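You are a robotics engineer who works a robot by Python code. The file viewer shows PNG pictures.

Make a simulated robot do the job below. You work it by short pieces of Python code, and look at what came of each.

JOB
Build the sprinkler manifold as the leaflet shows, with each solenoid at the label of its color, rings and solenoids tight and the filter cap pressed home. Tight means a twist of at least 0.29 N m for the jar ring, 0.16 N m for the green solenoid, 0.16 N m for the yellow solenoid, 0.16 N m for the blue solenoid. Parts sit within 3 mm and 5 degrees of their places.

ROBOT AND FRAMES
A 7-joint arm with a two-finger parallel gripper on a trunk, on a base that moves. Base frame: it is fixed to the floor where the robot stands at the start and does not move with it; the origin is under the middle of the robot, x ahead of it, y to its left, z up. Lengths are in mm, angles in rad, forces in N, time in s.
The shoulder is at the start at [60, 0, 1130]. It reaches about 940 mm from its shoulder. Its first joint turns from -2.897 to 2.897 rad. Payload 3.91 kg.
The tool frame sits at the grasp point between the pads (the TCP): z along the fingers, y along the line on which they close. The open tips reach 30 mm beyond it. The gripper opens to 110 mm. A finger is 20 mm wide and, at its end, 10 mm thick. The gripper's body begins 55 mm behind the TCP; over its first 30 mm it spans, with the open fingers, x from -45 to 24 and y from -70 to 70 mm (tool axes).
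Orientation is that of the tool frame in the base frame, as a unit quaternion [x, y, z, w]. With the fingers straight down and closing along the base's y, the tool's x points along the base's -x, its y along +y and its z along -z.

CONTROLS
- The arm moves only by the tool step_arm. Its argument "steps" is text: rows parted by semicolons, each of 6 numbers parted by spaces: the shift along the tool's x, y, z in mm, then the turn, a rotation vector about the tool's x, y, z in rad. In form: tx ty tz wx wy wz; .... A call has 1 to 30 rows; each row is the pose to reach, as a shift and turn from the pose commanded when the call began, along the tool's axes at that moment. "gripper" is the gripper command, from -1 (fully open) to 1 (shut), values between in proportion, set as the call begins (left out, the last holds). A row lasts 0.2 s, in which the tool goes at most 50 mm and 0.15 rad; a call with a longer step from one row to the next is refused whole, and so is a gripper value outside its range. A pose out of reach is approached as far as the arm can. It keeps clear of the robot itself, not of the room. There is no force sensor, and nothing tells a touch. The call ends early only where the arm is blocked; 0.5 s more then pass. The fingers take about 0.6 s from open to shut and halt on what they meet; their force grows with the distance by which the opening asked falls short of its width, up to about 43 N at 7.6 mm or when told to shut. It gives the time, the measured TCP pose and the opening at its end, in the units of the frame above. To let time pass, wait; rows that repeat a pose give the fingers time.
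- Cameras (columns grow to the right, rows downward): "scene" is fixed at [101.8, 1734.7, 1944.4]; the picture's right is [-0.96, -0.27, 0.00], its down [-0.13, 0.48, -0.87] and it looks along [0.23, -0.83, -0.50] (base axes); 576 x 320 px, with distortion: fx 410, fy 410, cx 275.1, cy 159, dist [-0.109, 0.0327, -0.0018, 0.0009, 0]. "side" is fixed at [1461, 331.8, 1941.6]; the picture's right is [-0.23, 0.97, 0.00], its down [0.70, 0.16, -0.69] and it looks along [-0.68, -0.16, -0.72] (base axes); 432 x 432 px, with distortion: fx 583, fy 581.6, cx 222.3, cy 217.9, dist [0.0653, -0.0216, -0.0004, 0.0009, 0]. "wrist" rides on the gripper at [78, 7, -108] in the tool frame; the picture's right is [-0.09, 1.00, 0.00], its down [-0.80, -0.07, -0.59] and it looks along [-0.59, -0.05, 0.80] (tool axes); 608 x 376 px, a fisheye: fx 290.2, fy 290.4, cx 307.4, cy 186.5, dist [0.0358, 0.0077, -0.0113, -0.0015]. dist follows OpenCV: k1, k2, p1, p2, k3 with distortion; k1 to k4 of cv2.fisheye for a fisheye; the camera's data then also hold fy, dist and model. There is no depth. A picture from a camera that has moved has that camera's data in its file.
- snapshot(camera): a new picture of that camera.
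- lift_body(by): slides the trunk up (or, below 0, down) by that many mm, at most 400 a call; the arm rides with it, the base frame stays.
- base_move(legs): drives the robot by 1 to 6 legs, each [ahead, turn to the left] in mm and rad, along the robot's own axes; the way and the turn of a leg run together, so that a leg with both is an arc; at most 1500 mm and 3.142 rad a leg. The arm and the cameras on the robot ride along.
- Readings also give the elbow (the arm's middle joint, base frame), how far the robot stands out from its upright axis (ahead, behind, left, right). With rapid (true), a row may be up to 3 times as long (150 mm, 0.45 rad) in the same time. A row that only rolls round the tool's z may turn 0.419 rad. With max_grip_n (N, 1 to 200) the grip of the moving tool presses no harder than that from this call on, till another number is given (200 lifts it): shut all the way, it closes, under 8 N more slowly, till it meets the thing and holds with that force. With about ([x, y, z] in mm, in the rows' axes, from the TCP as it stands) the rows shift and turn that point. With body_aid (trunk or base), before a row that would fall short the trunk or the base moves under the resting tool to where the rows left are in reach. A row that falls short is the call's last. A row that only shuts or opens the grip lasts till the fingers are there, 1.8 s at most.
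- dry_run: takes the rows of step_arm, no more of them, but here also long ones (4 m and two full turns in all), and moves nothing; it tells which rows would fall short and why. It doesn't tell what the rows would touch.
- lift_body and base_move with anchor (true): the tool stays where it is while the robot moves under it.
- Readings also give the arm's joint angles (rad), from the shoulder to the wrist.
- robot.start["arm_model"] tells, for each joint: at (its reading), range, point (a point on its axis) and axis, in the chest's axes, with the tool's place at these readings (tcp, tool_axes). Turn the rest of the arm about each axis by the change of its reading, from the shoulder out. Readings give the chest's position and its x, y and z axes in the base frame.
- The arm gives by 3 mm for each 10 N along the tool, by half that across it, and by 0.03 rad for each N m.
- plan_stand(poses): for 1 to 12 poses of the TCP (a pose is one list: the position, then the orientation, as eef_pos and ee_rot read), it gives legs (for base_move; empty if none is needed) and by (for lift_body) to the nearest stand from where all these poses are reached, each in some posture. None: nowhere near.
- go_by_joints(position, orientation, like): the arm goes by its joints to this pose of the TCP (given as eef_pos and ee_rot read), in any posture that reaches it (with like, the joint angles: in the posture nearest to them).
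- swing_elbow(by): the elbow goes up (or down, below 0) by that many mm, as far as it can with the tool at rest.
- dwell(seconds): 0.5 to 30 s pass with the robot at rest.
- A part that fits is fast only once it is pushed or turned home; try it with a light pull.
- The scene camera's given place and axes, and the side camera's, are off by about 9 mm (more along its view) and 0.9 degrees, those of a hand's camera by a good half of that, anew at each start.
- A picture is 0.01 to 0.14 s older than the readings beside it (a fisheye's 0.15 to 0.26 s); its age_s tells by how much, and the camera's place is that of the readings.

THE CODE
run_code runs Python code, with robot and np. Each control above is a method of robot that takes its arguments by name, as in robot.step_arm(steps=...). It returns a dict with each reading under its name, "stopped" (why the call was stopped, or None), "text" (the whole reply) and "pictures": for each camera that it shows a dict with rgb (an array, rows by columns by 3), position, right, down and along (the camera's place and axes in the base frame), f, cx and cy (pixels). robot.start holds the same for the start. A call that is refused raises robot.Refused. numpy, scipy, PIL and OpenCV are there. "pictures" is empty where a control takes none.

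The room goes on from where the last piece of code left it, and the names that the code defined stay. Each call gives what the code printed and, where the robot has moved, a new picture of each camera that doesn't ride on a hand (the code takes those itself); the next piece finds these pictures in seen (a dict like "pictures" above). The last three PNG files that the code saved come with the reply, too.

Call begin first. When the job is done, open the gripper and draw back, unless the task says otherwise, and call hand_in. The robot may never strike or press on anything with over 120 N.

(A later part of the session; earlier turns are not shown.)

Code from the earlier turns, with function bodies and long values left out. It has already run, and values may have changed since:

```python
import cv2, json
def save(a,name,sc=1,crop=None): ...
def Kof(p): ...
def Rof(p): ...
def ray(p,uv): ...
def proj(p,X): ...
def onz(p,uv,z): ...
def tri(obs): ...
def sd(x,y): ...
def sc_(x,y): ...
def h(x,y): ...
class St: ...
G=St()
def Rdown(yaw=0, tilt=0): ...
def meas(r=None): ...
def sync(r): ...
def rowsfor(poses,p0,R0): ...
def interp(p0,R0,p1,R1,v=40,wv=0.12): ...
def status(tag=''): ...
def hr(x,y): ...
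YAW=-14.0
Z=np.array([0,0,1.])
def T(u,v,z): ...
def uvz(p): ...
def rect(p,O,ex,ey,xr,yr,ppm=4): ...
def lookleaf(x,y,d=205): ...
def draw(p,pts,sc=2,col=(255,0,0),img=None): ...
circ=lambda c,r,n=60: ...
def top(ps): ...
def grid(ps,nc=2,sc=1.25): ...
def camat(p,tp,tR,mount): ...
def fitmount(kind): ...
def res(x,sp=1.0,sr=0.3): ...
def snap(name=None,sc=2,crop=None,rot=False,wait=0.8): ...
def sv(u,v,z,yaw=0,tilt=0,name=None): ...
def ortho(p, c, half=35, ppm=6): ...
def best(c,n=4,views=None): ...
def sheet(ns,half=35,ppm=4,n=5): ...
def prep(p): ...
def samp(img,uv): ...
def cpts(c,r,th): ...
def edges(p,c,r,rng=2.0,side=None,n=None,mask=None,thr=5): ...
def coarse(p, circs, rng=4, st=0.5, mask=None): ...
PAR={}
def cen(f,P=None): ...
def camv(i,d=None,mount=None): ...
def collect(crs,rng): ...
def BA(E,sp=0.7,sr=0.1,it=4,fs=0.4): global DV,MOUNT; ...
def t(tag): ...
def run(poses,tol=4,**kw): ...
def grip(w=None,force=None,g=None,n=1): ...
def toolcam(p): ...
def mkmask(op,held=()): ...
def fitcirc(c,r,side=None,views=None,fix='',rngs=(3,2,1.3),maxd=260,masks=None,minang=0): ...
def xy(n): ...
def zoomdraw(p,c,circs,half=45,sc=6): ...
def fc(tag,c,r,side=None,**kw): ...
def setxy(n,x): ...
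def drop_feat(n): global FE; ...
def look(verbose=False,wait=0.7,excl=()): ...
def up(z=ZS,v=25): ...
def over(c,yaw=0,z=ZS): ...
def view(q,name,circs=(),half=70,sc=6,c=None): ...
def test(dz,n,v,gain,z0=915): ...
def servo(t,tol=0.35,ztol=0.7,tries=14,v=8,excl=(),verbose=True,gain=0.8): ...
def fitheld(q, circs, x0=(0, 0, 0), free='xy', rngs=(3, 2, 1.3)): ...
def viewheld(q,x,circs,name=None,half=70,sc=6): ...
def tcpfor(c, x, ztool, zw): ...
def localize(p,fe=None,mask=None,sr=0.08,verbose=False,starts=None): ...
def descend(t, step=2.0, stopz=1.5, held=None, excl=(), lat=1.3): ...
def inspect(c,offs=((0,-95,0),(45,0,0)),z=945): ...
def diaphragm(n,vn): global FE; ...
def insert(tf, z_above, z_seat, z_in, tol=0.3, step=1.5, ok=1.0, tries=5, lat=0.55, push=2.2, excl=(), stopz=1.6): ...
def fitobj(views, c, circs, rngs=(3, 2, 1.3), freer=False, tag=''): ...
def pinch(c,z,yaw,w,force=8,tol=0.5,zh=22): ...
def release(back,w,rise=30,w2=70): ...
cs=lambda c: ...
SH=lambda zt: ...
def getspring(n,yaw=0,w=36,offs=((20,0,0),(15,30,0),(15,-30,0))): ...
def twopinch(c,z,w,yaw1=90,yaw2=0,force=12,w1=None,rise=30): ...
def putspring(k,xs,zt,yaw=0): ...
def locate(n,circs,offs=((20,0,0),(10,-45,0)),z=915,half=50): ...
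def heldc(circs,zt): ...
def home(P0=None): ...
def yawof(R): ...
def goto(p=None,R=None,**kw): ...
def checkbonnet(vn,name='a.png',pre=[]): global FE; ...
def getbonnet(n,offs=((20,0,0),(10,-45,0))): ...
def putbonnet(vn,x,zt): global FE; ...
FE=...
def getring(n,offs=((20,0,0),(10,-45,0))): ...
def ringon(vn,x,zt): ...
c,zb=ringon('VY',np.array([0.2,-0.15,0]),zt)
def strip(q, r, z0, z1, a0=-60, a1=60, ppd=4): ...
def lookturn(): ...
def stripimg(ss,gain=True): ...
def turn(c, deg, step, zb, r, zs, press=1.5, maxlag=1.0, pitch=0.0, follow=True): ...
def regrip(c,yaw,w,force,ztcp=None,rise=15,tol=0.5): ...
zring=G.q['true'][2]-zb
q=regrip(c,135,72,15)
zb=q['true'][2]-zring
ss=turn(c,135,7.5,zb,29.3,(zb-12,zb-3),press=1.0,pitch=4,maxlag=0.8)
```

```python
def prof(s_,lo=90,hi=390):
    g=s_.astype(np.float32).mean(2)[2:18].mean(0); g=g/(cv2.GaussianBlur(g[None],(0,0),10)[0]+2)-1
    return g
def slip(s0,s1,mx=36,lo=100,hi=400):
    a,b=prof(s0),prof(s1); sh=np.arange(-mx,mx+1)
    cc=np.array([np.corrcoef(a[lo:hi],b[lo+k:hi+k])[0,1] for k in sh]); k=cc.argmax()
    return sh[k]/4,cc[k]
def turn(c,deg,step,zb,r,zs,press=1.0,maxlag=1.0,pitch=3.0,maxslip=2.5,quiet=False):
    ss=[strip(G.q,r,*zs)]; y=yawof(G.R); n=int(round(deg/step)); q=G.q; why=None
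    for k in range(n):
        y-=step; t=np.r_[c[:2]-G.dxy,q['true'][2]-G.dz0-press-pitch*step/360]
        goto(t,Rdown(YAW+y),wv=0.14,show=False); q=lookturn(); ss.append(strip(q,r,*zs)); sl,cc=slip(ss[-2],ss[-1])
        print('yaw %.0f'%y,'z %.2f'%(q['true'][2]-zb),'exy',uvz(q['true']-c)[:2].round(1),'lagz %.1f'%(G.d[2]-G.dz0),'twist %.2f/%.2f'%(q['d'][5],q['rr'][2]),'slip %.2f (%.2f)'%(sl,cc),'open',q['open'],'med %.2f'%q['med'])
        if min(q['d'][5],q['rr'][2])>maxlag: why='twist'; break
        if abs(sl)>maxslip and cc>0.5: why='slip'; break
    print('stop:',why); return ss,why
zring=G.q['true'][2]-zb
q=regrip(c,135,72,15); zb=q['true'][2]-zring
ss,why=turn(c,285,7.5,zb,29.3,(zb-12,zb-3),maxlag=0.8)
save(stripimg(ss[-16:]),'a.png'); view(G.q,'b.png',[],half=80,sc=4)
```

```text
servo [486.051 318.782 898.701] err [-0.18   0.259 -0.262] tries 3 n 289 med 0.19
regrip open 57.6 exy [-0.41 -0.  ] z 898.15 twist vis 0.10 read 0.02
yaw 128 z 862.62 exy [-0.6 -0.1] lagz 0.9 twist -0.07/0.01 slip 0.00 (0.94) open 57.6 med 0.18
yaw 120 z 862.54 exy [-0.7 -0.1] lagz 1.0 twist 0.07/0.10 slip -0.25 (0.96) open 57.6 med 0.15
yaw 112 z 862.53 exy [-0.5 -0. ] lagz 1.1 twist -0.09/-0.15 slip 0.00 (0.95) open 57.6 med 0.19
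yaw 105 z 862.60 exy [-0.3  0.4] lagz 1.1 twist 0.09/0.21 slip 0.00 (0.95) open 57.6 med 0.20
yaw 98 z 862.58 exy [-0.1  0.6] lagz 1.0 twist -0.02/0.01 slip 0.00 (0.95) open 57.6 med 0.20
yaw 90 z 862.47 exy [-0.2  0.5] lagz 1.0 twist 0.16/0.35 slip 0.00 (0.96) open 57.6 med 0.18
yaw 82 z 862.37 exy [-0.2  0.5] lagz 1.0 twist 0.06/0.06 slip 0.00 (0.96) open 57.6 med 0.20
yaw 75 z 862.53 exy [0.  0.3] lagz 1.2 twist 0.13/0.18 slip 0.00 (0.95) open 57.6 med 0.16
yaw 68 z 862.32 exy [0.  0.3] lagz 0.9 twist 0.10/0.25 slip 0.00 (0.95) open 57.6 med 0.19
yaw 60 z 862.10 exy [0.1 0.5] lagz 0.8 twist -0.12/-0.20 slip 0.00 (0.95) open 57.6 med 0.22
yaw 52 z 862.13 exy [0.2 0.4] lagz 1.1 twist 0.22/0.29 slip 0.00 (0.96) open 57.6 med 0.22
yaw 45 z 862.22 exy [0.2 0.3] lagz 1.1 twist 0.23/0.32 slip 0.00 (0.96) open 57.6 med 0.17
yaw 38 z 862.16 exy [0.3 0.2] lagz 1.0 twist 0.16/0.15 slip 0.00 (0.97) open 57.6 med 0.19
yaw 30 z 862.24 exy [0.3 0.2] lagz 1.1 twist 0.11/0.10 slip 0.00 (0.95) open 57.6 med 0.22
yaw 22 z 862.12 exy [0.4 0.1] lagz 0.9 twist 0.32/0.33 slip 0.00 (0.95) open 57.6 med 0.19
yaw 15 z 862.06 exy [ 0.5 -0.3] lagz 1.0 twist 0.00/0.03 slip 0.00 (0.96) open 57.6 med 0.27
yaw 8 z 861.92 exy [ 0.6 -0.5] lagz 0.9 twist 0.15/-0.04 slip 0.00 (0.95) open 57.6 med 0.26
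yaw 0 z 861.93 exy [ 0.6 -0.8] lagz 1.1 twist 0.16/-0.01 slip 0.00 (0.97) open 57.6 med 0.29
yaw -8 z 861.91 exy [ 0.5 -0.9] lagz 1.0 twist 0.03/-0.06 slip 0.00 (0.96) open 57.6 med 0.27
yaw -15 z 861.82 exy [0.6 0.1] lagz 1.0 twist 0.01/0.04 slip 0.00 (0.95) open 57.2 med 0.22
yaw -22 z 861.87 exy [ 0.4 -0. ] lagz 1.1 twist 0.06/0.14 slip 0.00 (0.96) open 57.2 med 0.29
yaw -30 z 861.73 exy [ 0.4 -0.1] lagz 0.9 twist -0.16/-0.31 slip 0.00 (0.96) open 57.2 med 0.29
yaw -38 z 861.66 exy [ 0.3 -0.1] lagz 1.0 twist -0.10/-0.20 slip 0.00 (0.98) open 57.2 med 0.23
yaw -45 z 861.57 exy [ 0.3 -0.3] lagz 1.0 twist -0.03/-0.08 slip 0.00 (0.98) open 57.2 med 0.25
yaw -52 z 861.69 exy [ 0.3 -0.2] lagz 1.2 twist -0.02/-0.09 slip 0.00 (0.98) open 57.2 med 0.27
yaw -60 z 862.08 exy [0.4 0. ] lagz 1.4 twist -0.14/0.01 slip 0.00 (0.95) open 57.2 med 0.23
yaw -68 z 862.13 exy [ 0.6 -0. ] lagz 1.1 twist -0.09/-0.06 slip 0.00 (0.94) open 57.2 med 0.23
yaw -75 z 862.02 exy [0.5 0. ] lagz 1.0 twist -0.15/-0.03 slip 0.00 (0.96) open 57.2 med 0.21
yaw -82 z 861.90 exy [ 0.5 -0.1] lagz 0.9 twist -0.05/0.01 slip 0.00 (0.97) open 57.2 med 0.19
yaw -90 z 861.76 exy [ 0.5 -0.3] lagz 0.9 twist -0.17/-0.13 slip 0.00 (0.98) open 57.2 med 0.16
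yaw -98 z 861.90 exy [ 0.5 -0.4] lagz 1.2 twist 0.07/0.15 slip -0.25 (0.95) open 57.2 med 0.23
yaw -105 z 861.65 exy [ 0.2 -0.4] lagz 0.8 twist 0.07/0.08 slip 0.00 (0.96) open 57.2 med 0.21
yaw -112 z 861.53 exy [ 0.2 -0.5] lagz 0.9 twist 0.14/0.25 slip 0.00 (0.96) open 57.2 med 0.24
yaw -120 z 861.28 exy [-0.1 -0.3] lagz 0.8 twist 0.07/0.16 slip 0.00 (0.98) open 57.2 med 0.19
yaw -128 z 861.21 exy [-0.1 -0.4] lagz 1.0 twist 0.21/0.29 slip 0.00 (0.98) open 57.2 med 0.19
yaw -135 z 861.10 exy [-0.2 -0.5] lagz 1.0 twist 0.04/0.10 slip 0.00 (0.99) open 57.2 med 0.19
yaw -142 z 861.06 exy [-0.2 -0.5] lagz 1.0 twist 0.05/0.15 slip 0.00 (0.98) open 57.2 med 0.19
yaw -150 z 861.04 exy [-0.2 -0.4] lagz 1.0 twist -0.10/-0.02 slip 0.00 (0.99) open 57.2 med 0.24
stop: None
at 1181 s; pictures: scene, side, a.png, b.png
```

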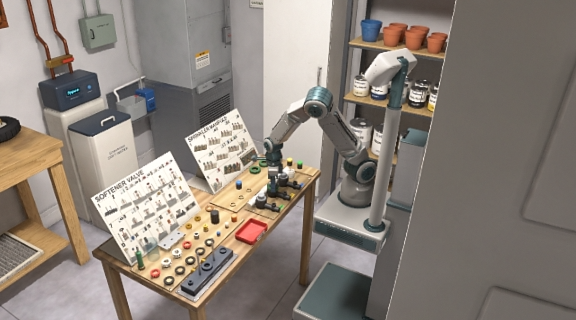

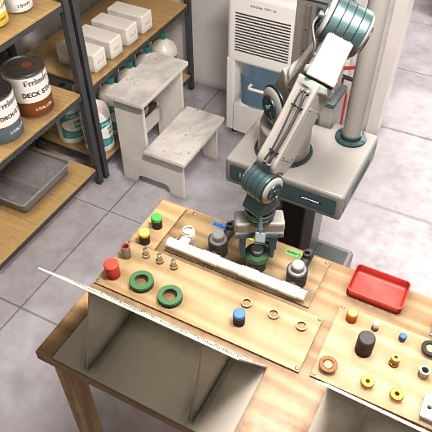

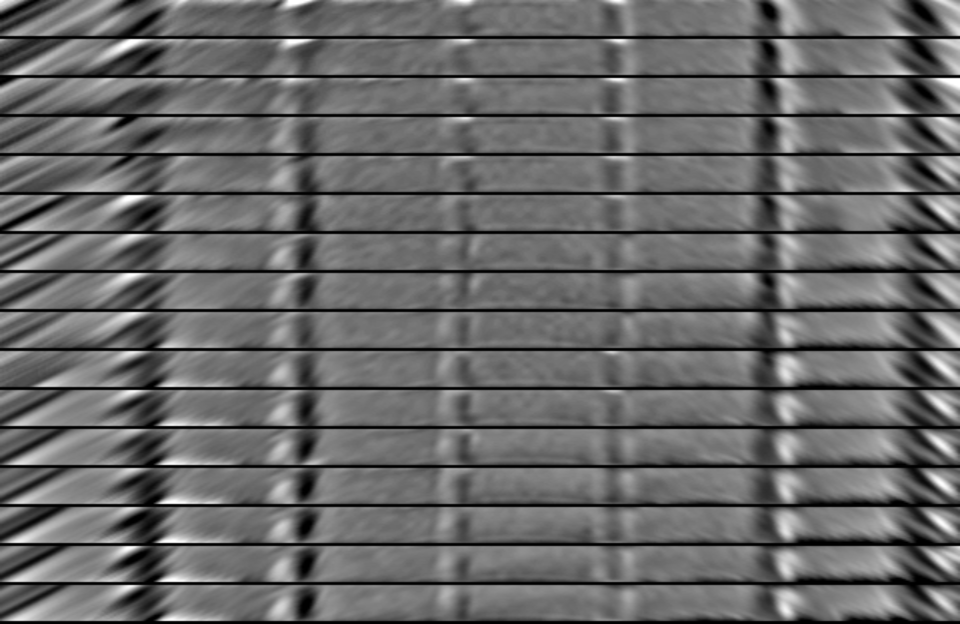

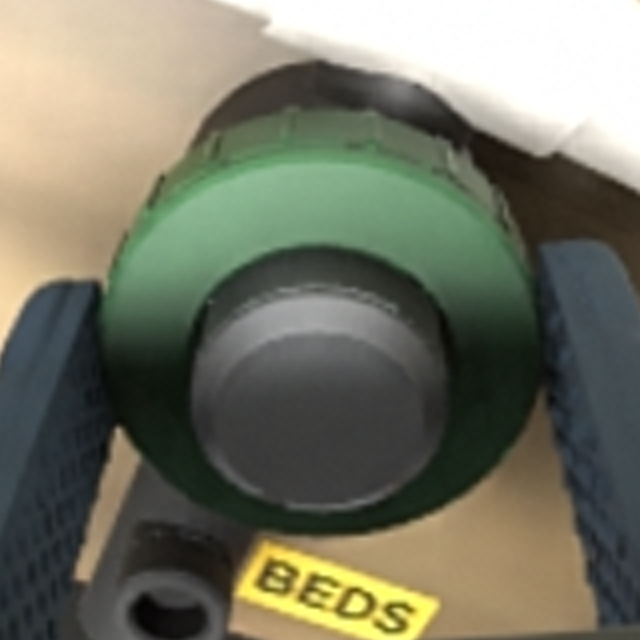

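```python
zring=G.q['true'][2]-zb; z0=G.q['true'][2]
q=regrip(c,135,70,15,ztcp=z0+0.8); zb=q['true'][2]-zring
ss,why=turn(c,285,7.5,zb,29.3,(zb-12,zb-3),maxlag=0.8)
save(stripimg(ss[-16:]),'a.png'); view(G.q,'b.png',[],half=80,sc=4)
```

```text
servo [486.051 318.782 897.173] err [-0.138 -0.381  0.03 ] tries 2 n 277 med 0.21
regrip open 56.3 exy [-0.09 -0.32] z 897.14 twist vis -0.02 read 0.02
yaw 128 z 860.69 exy [-0.5 -0.5] lagz 0.7 twist 0.15/0.17 slip 0.00 (0.95) open 56.3 med 0.19
yaw 120 z 860.65 exy [-0.5 -0.5] lagz 1.0 twist 0.06/0.01 slip 0.00 (0.95) open 56.3 med 0.18
yaw 112 z 860.61 exy [-0.4 -0.5] lagz 1.0 twist 0.30/0.42 slip 0.00 (0.93) open 56.3 med 0.15
yaw 105 z 860.58 exy [-0.4  0.2] lagz 1.0 twist 0.05/0.21 slip 0.00 (0.91) open 56.3 med 0.21
yaw 98 z 860.61 exy [-0.3  0.2] lagz 1.1 twist -0.07/0.01 slip 0.00 (0.89) open 56.3 med 0.21
yaw 90 z 860.44 exy [-0.3  0.2] lagz 0.9 twist 0.05/0.19 slip 0.00 (0.95) open 56.3 med 0.19
yaw 82 z 860.37 exy [-0.4  0.2] lagz 1.0 twist 0.20/0.31 slip 0.00 (0.95) open 56.3 med 0.19
yaw 75 z 860.54 exy [-0.2 -0.1] lagz 1.2 twist -0.01/0.18 slip 0.00 (0.92) open 56.3 med 0.16
yaw 68 z 860.49 exy [-0.2 -0.1] lagz 1.0 twist 0.05/-0.01 slip 0.00 (0.93) open 56.3 med 0.18
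yaw 60 z 860.27 exy [-0.2  0. ] lagz 0.8 twist 0.29/0.16 slip 0.00 (0.93) open 56.2 med 0.20
yaw 52 z 860.36 exy [-0.1 -0.1] lagz 1.1 twist 0.16/0.29 slip 0.00 (0.92) open 56.2 med 0.19
yaw 45 z 860.35 exy [-0.1 -0. ] lagz 1.1 twist -0.00/-0.04 slip 0.00 (0.92) open 56.2 med 0.20
yaw 38 z 860.26 exy [-0.1 -0.1] lagz 1.0 twist 0.12/0.04 slip 0.00 (0.93) open 56.2 med 0.21
yaw 30 z 860.28 exy [ 0.  -0.1] lagz 1.1 twist 0.24/0.21 slip 0.00 (0.92) open 56.2 med 0.20
yaw 22 z 860.22 exy [ 0.  -0.1] lagz 1.0 twist 0.08/0.10 slip 0.00 (0.92) open 56.2 med 0.21
yaw 15 z 860.15 exy [ 0.1 -0.3] lagz 1.0 twist 0.10/0.15 slip 0.00 (0.95) open 56.2 med 0.26
yaw 8 z 860.02 exy [ 0.1 -0.6] lagz 0.9 twist 0.34/0.19 slip 0.00 (0.95) open 56.2 med 0.27
yaw 0 z 859.93 exy [ 0.1 -0.6] lagz 1.0 twist 0.18/0.11 slip 0.25 (0.94) open 56.0 med 0.25
yaw -8 z 859.76 exy [ 0.1 -0.7] lagz 0.9 twist 0.14/-0.06 slip 0.50 (0.89) open 56.0 med 0.24
yaw -15 z 859.62 exy [ 0.1 -0.8] lagz 0.9 twist 0.13/0.04 slip 0.00 (0.85) open 56.0 med 0.24
yaw -22 z 859.65 exy [0.1 0.1] lagz 1.1 twist 0.10/0.14 slip 0.00 (0.93) open 56.0 med 0.19
yaw -30 z 859.56 exy [0.1 0.1] lagz 1.0 twist 0.07/-0.05 slip 0.00 (0.90) open 56.0 med 0.26
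yaw -38 z 859.47 exy [0.1 0. ] lagz 1.0 twist 0.21/0.06 slip 0.00 (0.95) open 56.0 med 0.28
yaw -45 z 859.44 exy [ 0.1 -0. ] lagz 1.0 twist -0.09/-0.08 slip 0.00 (0.91) open 56.0 med 0.25
yaw -52 z 859.41 exy [0.1 0.1] lagz 1.0 twist -0.09/-0.09 slip 0.00 (0.94) open 56.0 med 0.26
yaw -60 z 859.85 exy [0.2 0.4] lagz 1.5 twist -0.09/0.01 slip 0.00 (0.96) open 56.0 med 0.23
yaw -68 z 859.88 exy [0.3 0.5] lagz 1.1 twist -0.01/0.17 slip 0.00 (0.98) open 56.0 med 0.23
yaw -75 z 859.72 exy [0.3 0.3] lagz 0.9 twist -0.31/-0.19 slip 0.00 (0.95) open 56.0 med 0.21
yaw -82 z 859.59 exy [0.5 0.1] lagz 0.9 twist 0.01/0.18 slip 0.00 (0.96) open 55.9 med 0.20
yaw -90 z 859.52 exy [ 0.4 -0.1] lagz 1.0 twist -0.09/0.03 slip 0.00 (0.96) open 55.9 med 0.19
yaw -98 z 859.43 exy [ 0.5 -0.2] lagz 1.0 twist 0.04/0.06 slip 0.00 (0.97) open 55.9 med 0.18
yaw -105 z 859.45 exy [ 0.4 -0.2] lagz 1.1 twist -0.06/-0.17 slip 0.00 (0.97) open 55.9 med 0.23
yaw -112 z 859.28 exy [ 0.4 -0.4] lagz 0.9 twist -0.00/-0.01 slip 0.00 (0.97) open 55.9 med 0.23
yaw -120 z 859.08 exy [ 0.1 -0.1] lagz 0.9 twist 0.18/0.16 slip 0.00 (0.97) open 55.9 med 0.19
yaw -128 z 858.97 exy [ 0.1 -0.2] lagz 1.0 twist -0.09/0.04 slip 0.00 (0.99) open 55.9 med 0.17
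yaw -135 z 858.93 exy [ 0.1 -0.3] lagz 1.0 twist 0.06/0.10 slip 0.00 (0.97) open 55.9 med 0.17
yaw -142 z 858.87 exy [-0.  -0.3] lagz 1.0 twist 0.21/0.40 slip 0.00 (0.99) open 55.9 med 0.20
yaw -150 z 858.86 exy [-0.1 -0.4] lagz 1.1 twist -0.06/-0.02 slip 0.00 (0.97) open 55.9 med 0.21
stop: None
at 1249 s; pictures: scene, side, a.png, b.png
```

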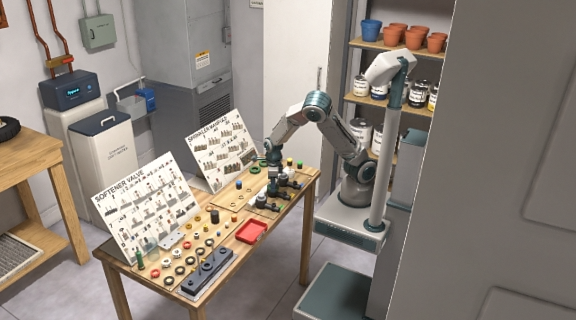

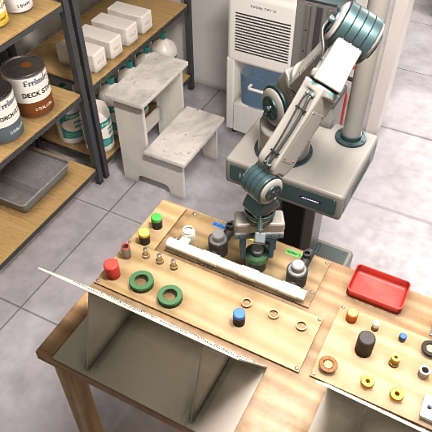

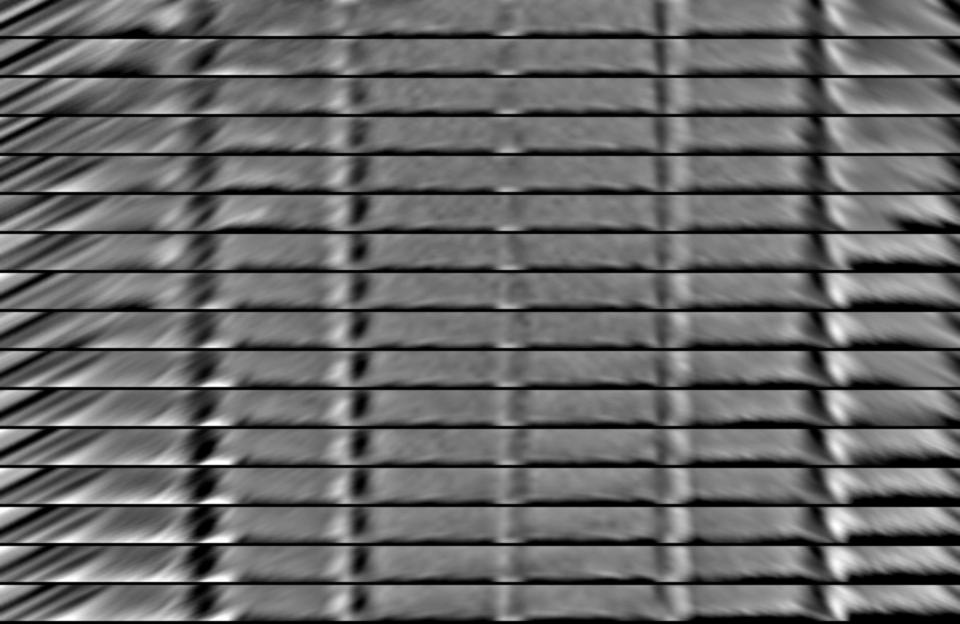

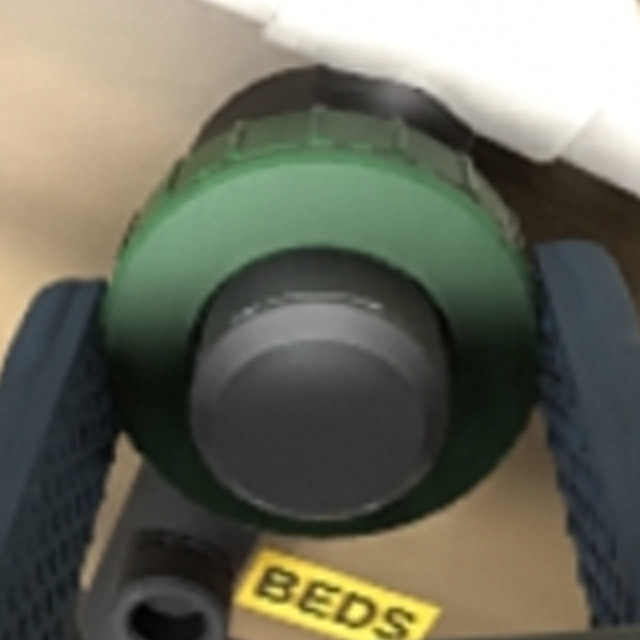

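```python
fitheld(G.q,[(G.q['true'][2]-875,PAR['rRi'],None),(G.q['true'][2]-875,PAR['rRo'],'far')],free='xyz')
release(1.0,72,30,None)
def checkring(vn,name='a.png',z0=877):
    c=xy(vn); qs=inspect(c,((0,0,-90),(0,-95,0),(45,0,0),(0,95,0)))
    ms=[q['mask'] for q in qs]
    xo=fc('ring outer',c+z0*Z,29.09,'far',views=qs,masks=ms,fix='r',rngs=(4,3,2,1.3)); xi=fc('ring inner',xo[:3],16.29,'near',views=qs,masks=ms,fix='r',rngs=(2,1.3))
    xt=fc('dome',c+889.4*Z,15.35,'far',views=qs,masks=ms,fix='r',rngs=(2,1.3)); print(uvz(c))
    cc=[(xo[:3],29.09),(xi[:3],16.29),(xt[:3],15.35)]
    save(np.hstack([view(q,None,cc,half=55,sc=4,c=c+875*Z) for q in qs]),name)
    return xo,qs
xo,qs=checkring('VY')
```

```text
held [ 0.957 -0.373 -1.959] med 0.27 n 59
ring outer [485.905 318.813 876.11 ] r 29.09 med 0.27 n 142
ring inner [486.253 319.089 875.638] r 16.29 med 0.42 n 112
dome [486.391 319.076 889.709] r 15.35 med 0.18 n 121
[486.051 318.782   0.   ]
at 1262 s; pictures: scene, side, a.png
```

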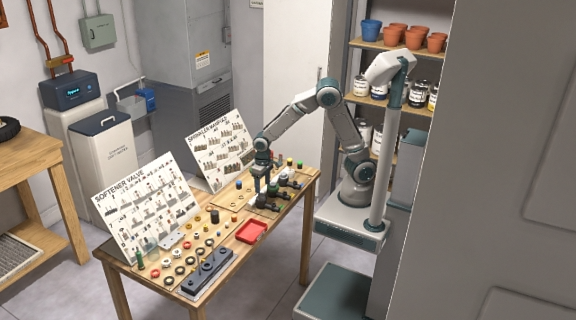

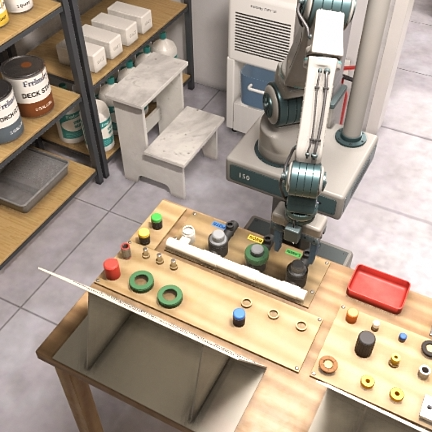

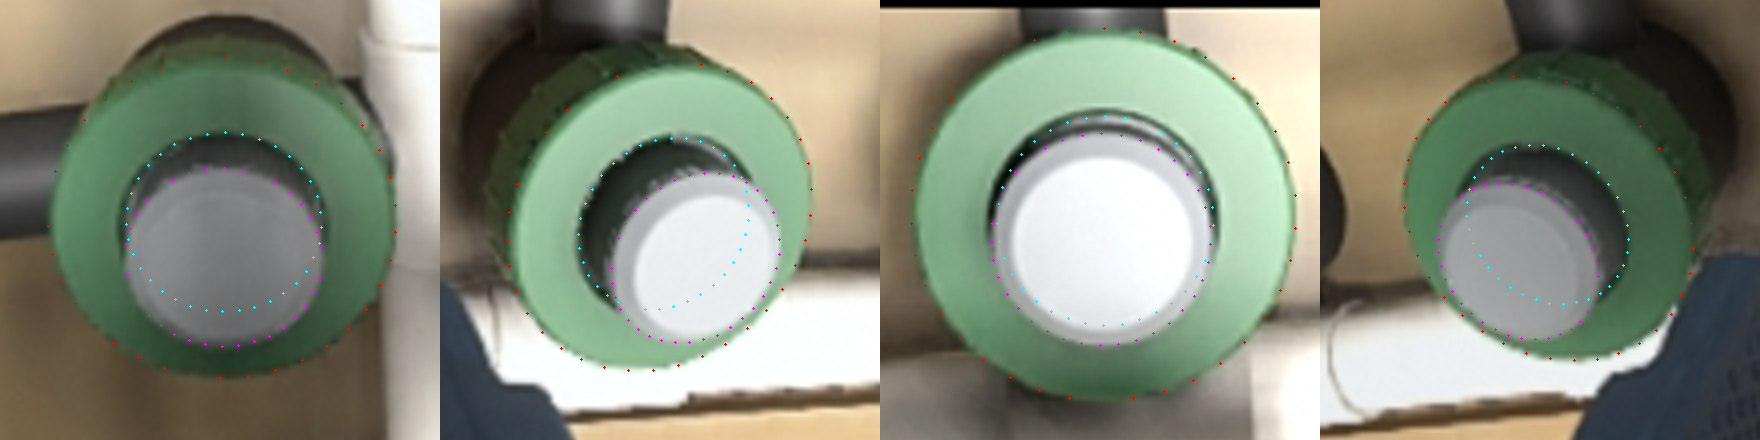

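```python
def gripat(c,yaw,w,force,ztcp,zh=25,tol=0.5):
    up(ztcp+zh+15)
    goto(np.r_[c[:2],G.p[2]],Rdown(YAW+yaw),wv=0.14,show=False); G.d=np.zeros(3)
    if abs(G.last['opening']-w)>2: grip(w)
    goto(np.r_[c[:2],ztcp+zh],v=20,show=False); look()
    q=servo(np.r_[c[:2],ztcp],tol=tol,v=5); d0=G.d.copy()
    op=grip(g=1,force=force,n=2); q=lookturn(); G.dxy=d0[:2]*0.5; G.dz0=d0[2]
    print('grip open',op,'exy',uvz(q['true']-c)[:2].round(2),'z',q['true'][2].round(2),'twist vis %.2f read %.2f'%(q['d'][5],q['rr'][2]))
    return q
G.held=[(30,19,37)]
q=gripat(c,135,70,15,896.3); zb=q['true'][2]-860.1
ss,why=turn(c,285,7.5,zb,29.3,(zb-12,zb-3),maxlag=0.8,press=0.6)
save(stripimg(ss[-16:]),'a.png'); view(G.q,'b.png',[],half=80,sc=4)
```

```text
servo [486.051 318.782 896.3  ] err [-0.353  0.187 -0.007] tries 2 n 293 med 0.21
grip open 57.6 exy [-0.36  0.12] z 896.18 twist vis -0.06 read 0.08
yaw 128 z 859.94 exy [-0.5 -0.1] lagz 0.5 twist 0.26/0.33 slip -0.25 (0.93) open 57.6 med 0.17
yaw 120 z 859.85 exy [-0.5 -0.1] lagz 0.6 twist 0.26/0.26 slip 0.00 (0.91) open 57.6 med 0.19
yaw 112 z 859.79 exy [-0.5 -0.1] lagz 0.6 twist 0.29/0.26 slip 0.00 (0.90) open 57.6 med 0.17
yaw 105 z 859.88 exy [-0.4  0.4] lagz 0.8 twist 0.23/0.46 slip 0.00 (0.92) open 57.4 med 0.22
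yaw 98 z 859.84 exy [-0.2  0.6] lagz 0.6 twist 0.05/0.18 slip -0.25 (0.93) open 57.2 med 0.23
yaw 90 z 859.65 exy [-0.3  0.5] lagz 0.5 twist -0.10/0.03 slip 0.00 (0.93) open 57.4 med 0.17
yaw 82 z 859.55 exy [-0.3  0.4] lagz 0.6 twist 0.03/0.15 slip -0.25 (0.91) open 57.5 med 0.18
yaw 75 z 859.66 exy [-0.1  0.2] lagz 0.8 twist -0.03/0.08 slip 0.00 (0.90) open 57.5 med 0.15
yaw 68 z 859.42 exy [-0.1  0.3] lagz 0.4 twist -0.09/-0.01 slip -0.25 (0.90) open 57.4 med 0.17
yaw 60 z 859.15 exy [-0.1  0.1] lagz 0.4 twist -0.08/-0.20 slip -0.75 (0.87) open 57.4 med 0.21
yaw 52 z 858.76 exy [-0.2 -0.1] lagz 0.3 twist 0.19/0.29 slip -4.25 (0.81) open 57.1 med 0.22
stop: slip
at 1290 s; pictures: scene, side, a.png, b.png
```

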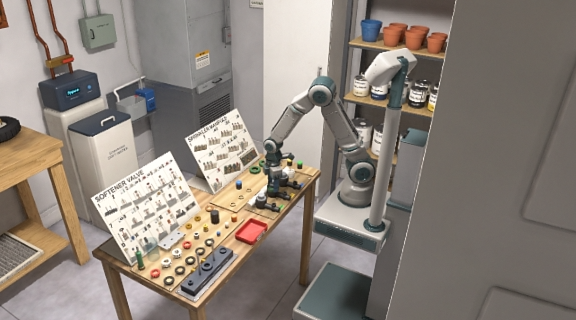

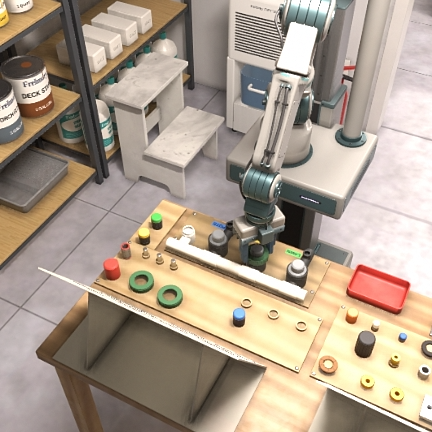

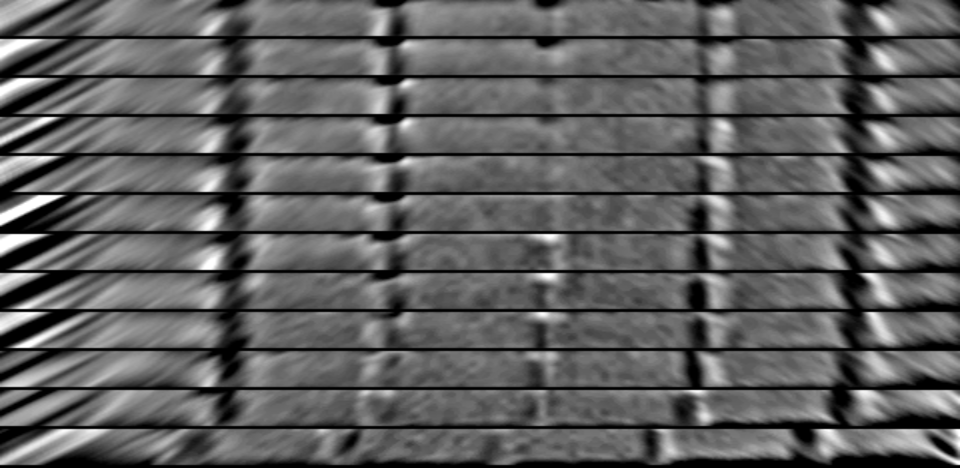

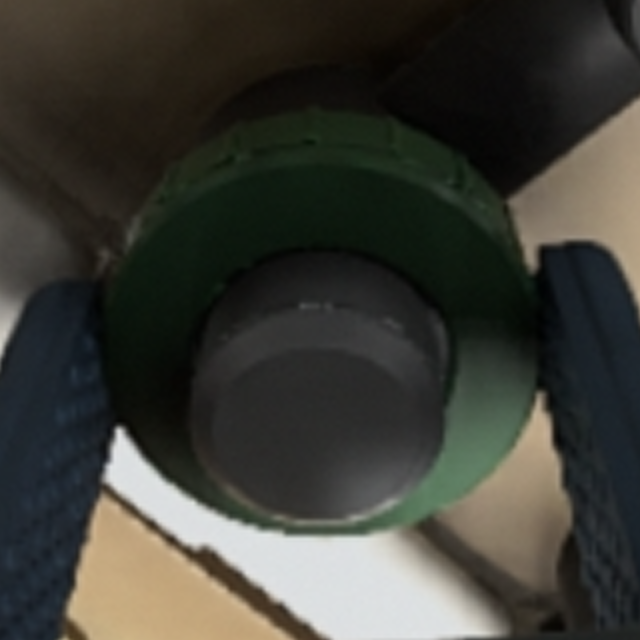

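```python
def tighten(n,step,r,zs,force=None,maxlag=1.1,wait=0.5):
    if force: print('open',grip(g=1,force=force,n=2)); lookturn()
    ss=[strip(G.q,r,*zs)]; y=yawof(G.R); tot=0
    for k in range(n):
        y-=step; r_=goto(G.p,Rdown(YAW+y),show=False); rr0=np.degrees((meas()[1]*G.R.inv()).as_rotvec())[2]
        q=lookturn(); ss.append(strip(q,r,*zs)); sl,cc=slip(ss[-2],ss[-1],mx=int(4*step+8)); tot+=step+sl
        print('yaw %.1f'%y,'z %.2f'%(q['true'][2]),'twist at stop %.2f, later %.2f/%.2f'%(rr0,q['d'][5],q['rr'][2]),'slip %.2f (%.2f)'%(sl,cc),'turned %.1f'%tot,'open',q['open'])
        if min(q['d'][5],q['rr'][2])>maxlag: break
    return ss
goto(G.p+0.8*Z,show=False)
ss=tighten(6,3,29.3,(zb-12.5,zb-3.5),force=27)
save(stripimg(ss),'a.png')
```

```text
open 56.8
yaw 49.5 z 894.93 twist at stop 0.75, later 0.32/0.25 slip 0.00 (0.94) turned 3.0 open 56.8
yaw 46.5 z 894.88 twist at stop 0.96, later 0.35/0.27 slip -1.00 (0.93) turned 5.0 open 56.7
yaw 43.5 z 895.03 twist at stop 0.66, later 0.28/0.30 slip -2.50 (0.86) turned 5.5 open 56.1
yaw 40.5 z 895.09 twist at stop 0.32, later 0.12/0.10 slip -3.00 (0.88) turned 5.5 open 55.9
yaw 37.5 z 895.09 twist at stop 0.74, later 0.31/0.29 slip -0.50 (0.78) turned 8.0 open 55.5
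yaw 34.5 z 895.03 twist at stop 0.82, later 0.26/0.23 slip 0.00 (0.87) turned 11.0 open 55.5
at 1299 s; pictures: scene, side, a.png
```

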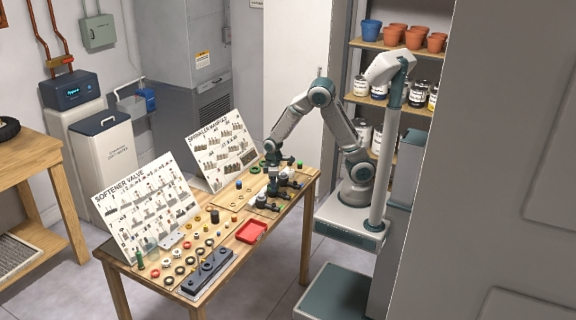

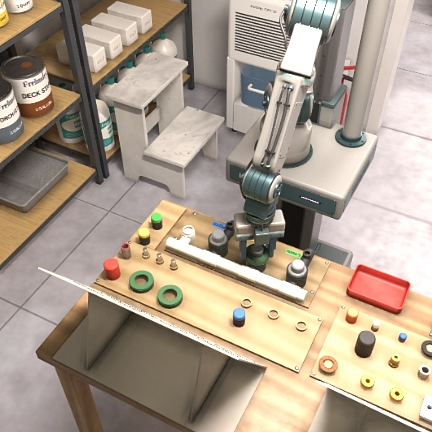

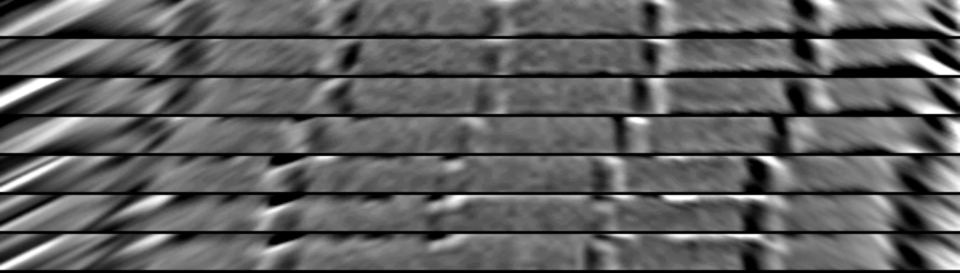

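```python
ss=tighten(16,3,29.3,(zb-12.5,zb-3.5),maxlag=1.0)
save(stripimg(ss),'a.png')
```

```text
yaw 31.5 z 895.08 twist at stop 0.92, later 0.50/0.56 slip 0.00 (0.81) turned 3.0 open 55.5
yaw 28.5 z 895.08 twist at stop 0.56, later 0.30/0.20 slip 0.00 (0.92) turned 6.0 open 55.5
yaw 25.5 z 895.08 twist at stop 1.24, later 0.45/0.32 slip -0.25 (0.87) turned 8.8 open 55.5
yaw 22.5 z 895.07 twist at stop 1.14, later 0.50/0.45 slip 0.00 (0.92) turned 11.8 open 55.5
note: off by [-0.069 -0.848  0.454] deg 1.5
yaw 19.5 z 895.03 twist at stop 1.50, later 0.62/0.46 slip 0.00 (0.90) turned 14.8 open 55.5
yaw 16.5 z 895.09 twist at stop 1.17, later 0.68/0.59 slip 0.00 (0.93) turned 17.8 open 55.5
yaw 13.5 z 895.07 twist at stop 1.07, later 0.47/0.27 slip 0.00 (0.87) turned 20.8 open 55.5
note: off by [-0.263 -0.897  0.454] deg 1.6
yaw 10.5 z 895.11 twist at stop 1.55, later 0.93/0.86 slip -0.25 (0.90) turned 23.5 open 55.5
yaw 7.5 z 895.04 twist at stop 1.46, later 0.85/0.66 slip -0.25 (0.92) turned 26.2 open 55.5
yaw 4.5 z 895.13 twist at stop 1.35, later 0.76/0.55 slip -0.25 (0.78) turned 29.0 open 55.6
yaw 1.5 z 895.12 twist at stop 1.48, later 0.85/0.57 slip 0.00 (0.92) turned 32.0 open 55.6
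note: off by [-0.36  -0.921  0.454] deg 1.9
yaw -1.5 z 895.07 twist at stop 1.83, later 1.01/0.91 slip 0.00 (0.93) turned 35.0 open 55.6
note: off by [-0.336 -1.018  0.454] deg 1.6
yaw -4.5 z 895.13 twist at stop 1.59, later 1.03/0.67 slip -0.25 (0.90) turned 37.8 open 55.5
note: off by [-0.238 -0.994  0.454] deg 1.8
yaw -7.5 z 895.08 twist at stop 1.80, later 1.13/0.77 slip 0.00 (0.97) turned 40.8 open 55.5
note: off by [-0.238 -0.994  0.454] deg 1.7
yaw -10.5 z 895.13 twist at stop 1.66, later 1.15/0.85 slip 0.00 (0.98) turned 43.8 open 55.7
note: off by [-0.336 -1.018  0.554] deg 2.0
yaw -13.5 z 895.19 twist at stop 1.96, later 1.32/1.01 slip -1.25 (0.96) turned 45.5 open 55.9
at 1320 s; pictures: scene, side, a.png
```

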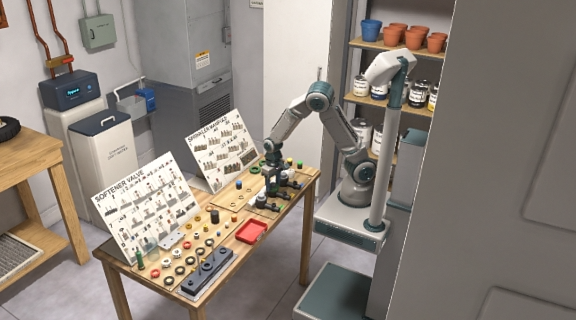

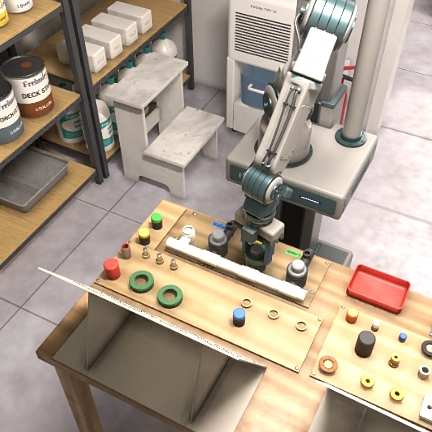

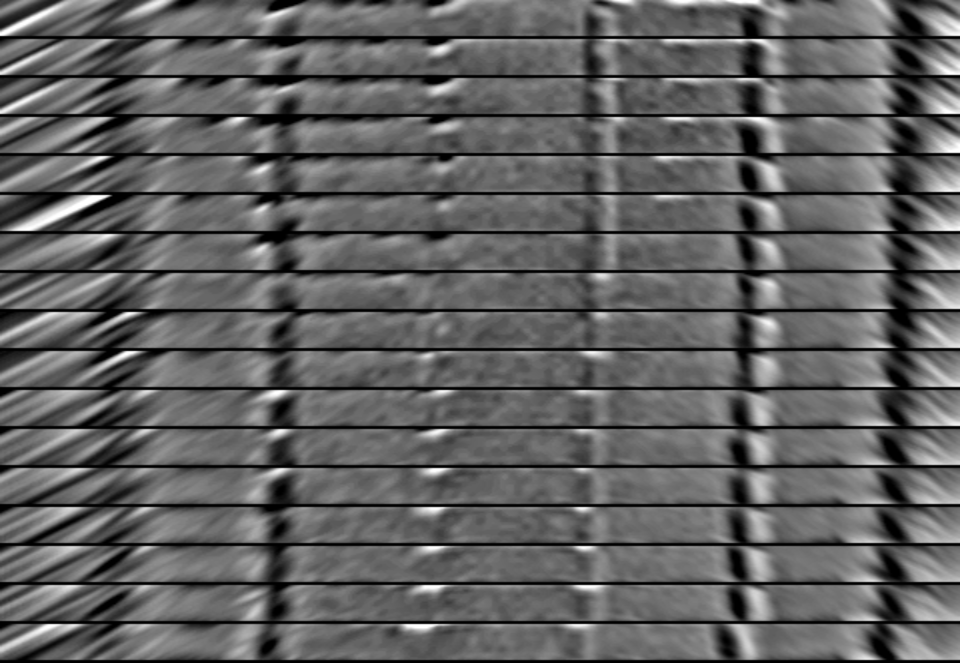

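```python
def letgo(w,rise=30):
    q0=G.q; grip(w,n=2); q=lookturn(); G.held=[]
    sb=(q0['d'][5]-q['d'][5],q0['rr'][2]-q['rr'][2])
    print('spring-back deg: vis %.2f read %.2f -> about %.2f N m'%(sb[0],sb[1],np.radians(np.mean(sb))/0.03))
    goto(G.p+rise*Z,v=8,show=False)
letgo(72)
xo,qs=checkring('VY',z0=875.5)
```

```text
spring-back deg: vis 1.32 read 1.06 -> about 0.69 N m
ring outer [485.962 318.881 875.571] r 29.09 med 0.20 n 145
ring inner [486.233 319.062 875.149] r 16.29 med 0.50 n 124
dome [486.432 318.905 889.266] r 15.35 med 0.15 n 118
[486.051 318.782   0.   ]
at 1334 s; pictures: scene, side, a.png
```

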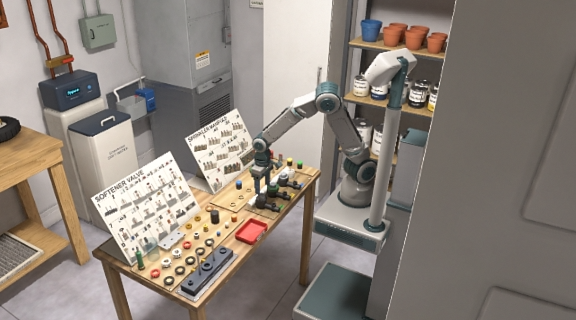

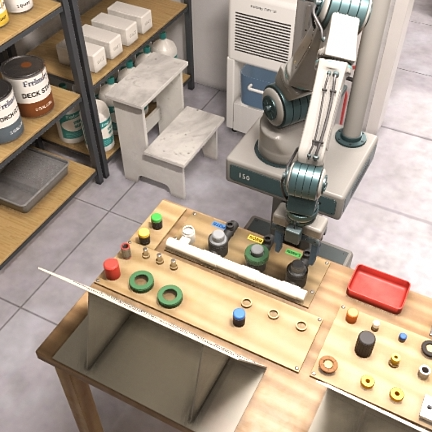

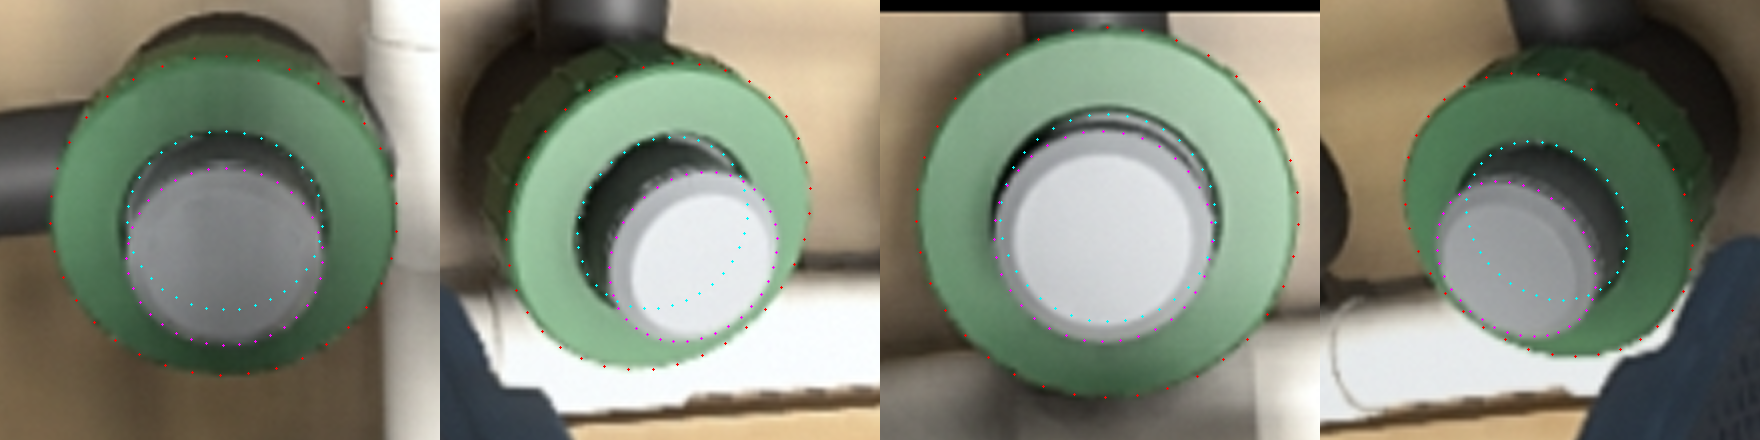

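```python
setxy('ringY',xo); PAR['zRs']=875.57; PAR['zBs']=889.35; setxy('bonY',T(486.4,318.9,0)); FE+=[('ringY','zRs','rRo','far'),('bonY','zBs','rBt','far')]
goto(np.r_[G.p[:2],1050],show=False); home(T(560,260,1050))
zt,x2=getring('R2'); import shutil; shutil.copy('a.png','b.png')
c,zb=ringon('VG',np.array([x2[0]+0.05,-0.15,0]),zt)
```

```text
None t 1338.0 pos [ 605.9  117.1 1050.2] err [-0.365  0.299  0.2  ] rerr(deg) [-0.228  0.028 -0.022] open 71.8 q [-0.106, 0.253, -0.019, 1.869, -0.002, 1.019, 0.086]
R2 at [671.615 185.298] dr 0.00 med 0.17 n 168
  was [671.434 184.971]
servo [671.615 185.298 862.5  ] err [-0.299  0.38  -0.391] tries 14 n 257 med 0.24
opening 57.5 tcp [671.558 185.888 862.036] moved [ 0.242  0.21  -0.073] sd [0.06 0.12 0.07]
expected x -0.05747863161794492 before grip -0.2991265772934074
held [-0.072 -0.554  0.   ] med 0.23 n 94
held [-0.095 -0.232  0.   ] med 0.30 n 81
held [ 0.148 -0.179  0.   ] med 0.32 n 80
held [ 0.637 -0.232 -0.864] med 0.31 n 79
servo [484.968 423.825 930.136] err [-0.405 -0.074  0.454] tries 1 n 279 med 0.28
servo [484.968 423.825 916.636] err [ 0.195  0.081 -0.294] tries 3 n 260 med 0.22
  z 913.72 exy [0.314 0.308] lag 0.38 rot [0.064 0.015 0.065] med 0.23
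  z 911.13 exy [-0.287  0.164] lag 0.78 rot [ 0.062  0.022 -0.001] med 0.24
  z 908.57 exy [ 0.189 -0.535] lag 0.44 rot [0.05  0.025 0.023] med 0.24
servo [484.968 423.825 908.136] err [-0.244  0.039 -0.055] tries 11 n 253 med 0.25
  z 906.77 exy [-0.321  0.114] lag 0.19 rot [ 0.021 -0.003  0.06 ] med 0.24
  z 905.04 exy [-0.209  0.289] lag -0.04 rot [0.045 0.026 0.057] med 0.23
  z 904.01 exy [-0.168  0.554] lag 0.43 rot [0.024 0.004 0.053] med 0.22
  z 902.11 exy [-0.026  0.516] lag 0.03 rot [0.022 0.005 0.043] med 0.26
  z 900.75 exy [-0.301  0.153] lag 0.17 rot [0.006 0.016 0.05 ] med 0.21
  z 900.77 exy [-0.346  0.184] lag 1.69 rot [0.012 0.018 0.061] med 0.21
  z 900.78 exy [-0.438  0.205] lag 3.20 rot [0.015 0.003 0.084] med 0.21
  contact
ring bottom 865.642414587586
held [ 0.249 -0.268  0.   ] med 0.29 n 57
at 1401 s; pictures: scene, side, b.png, a.png
```

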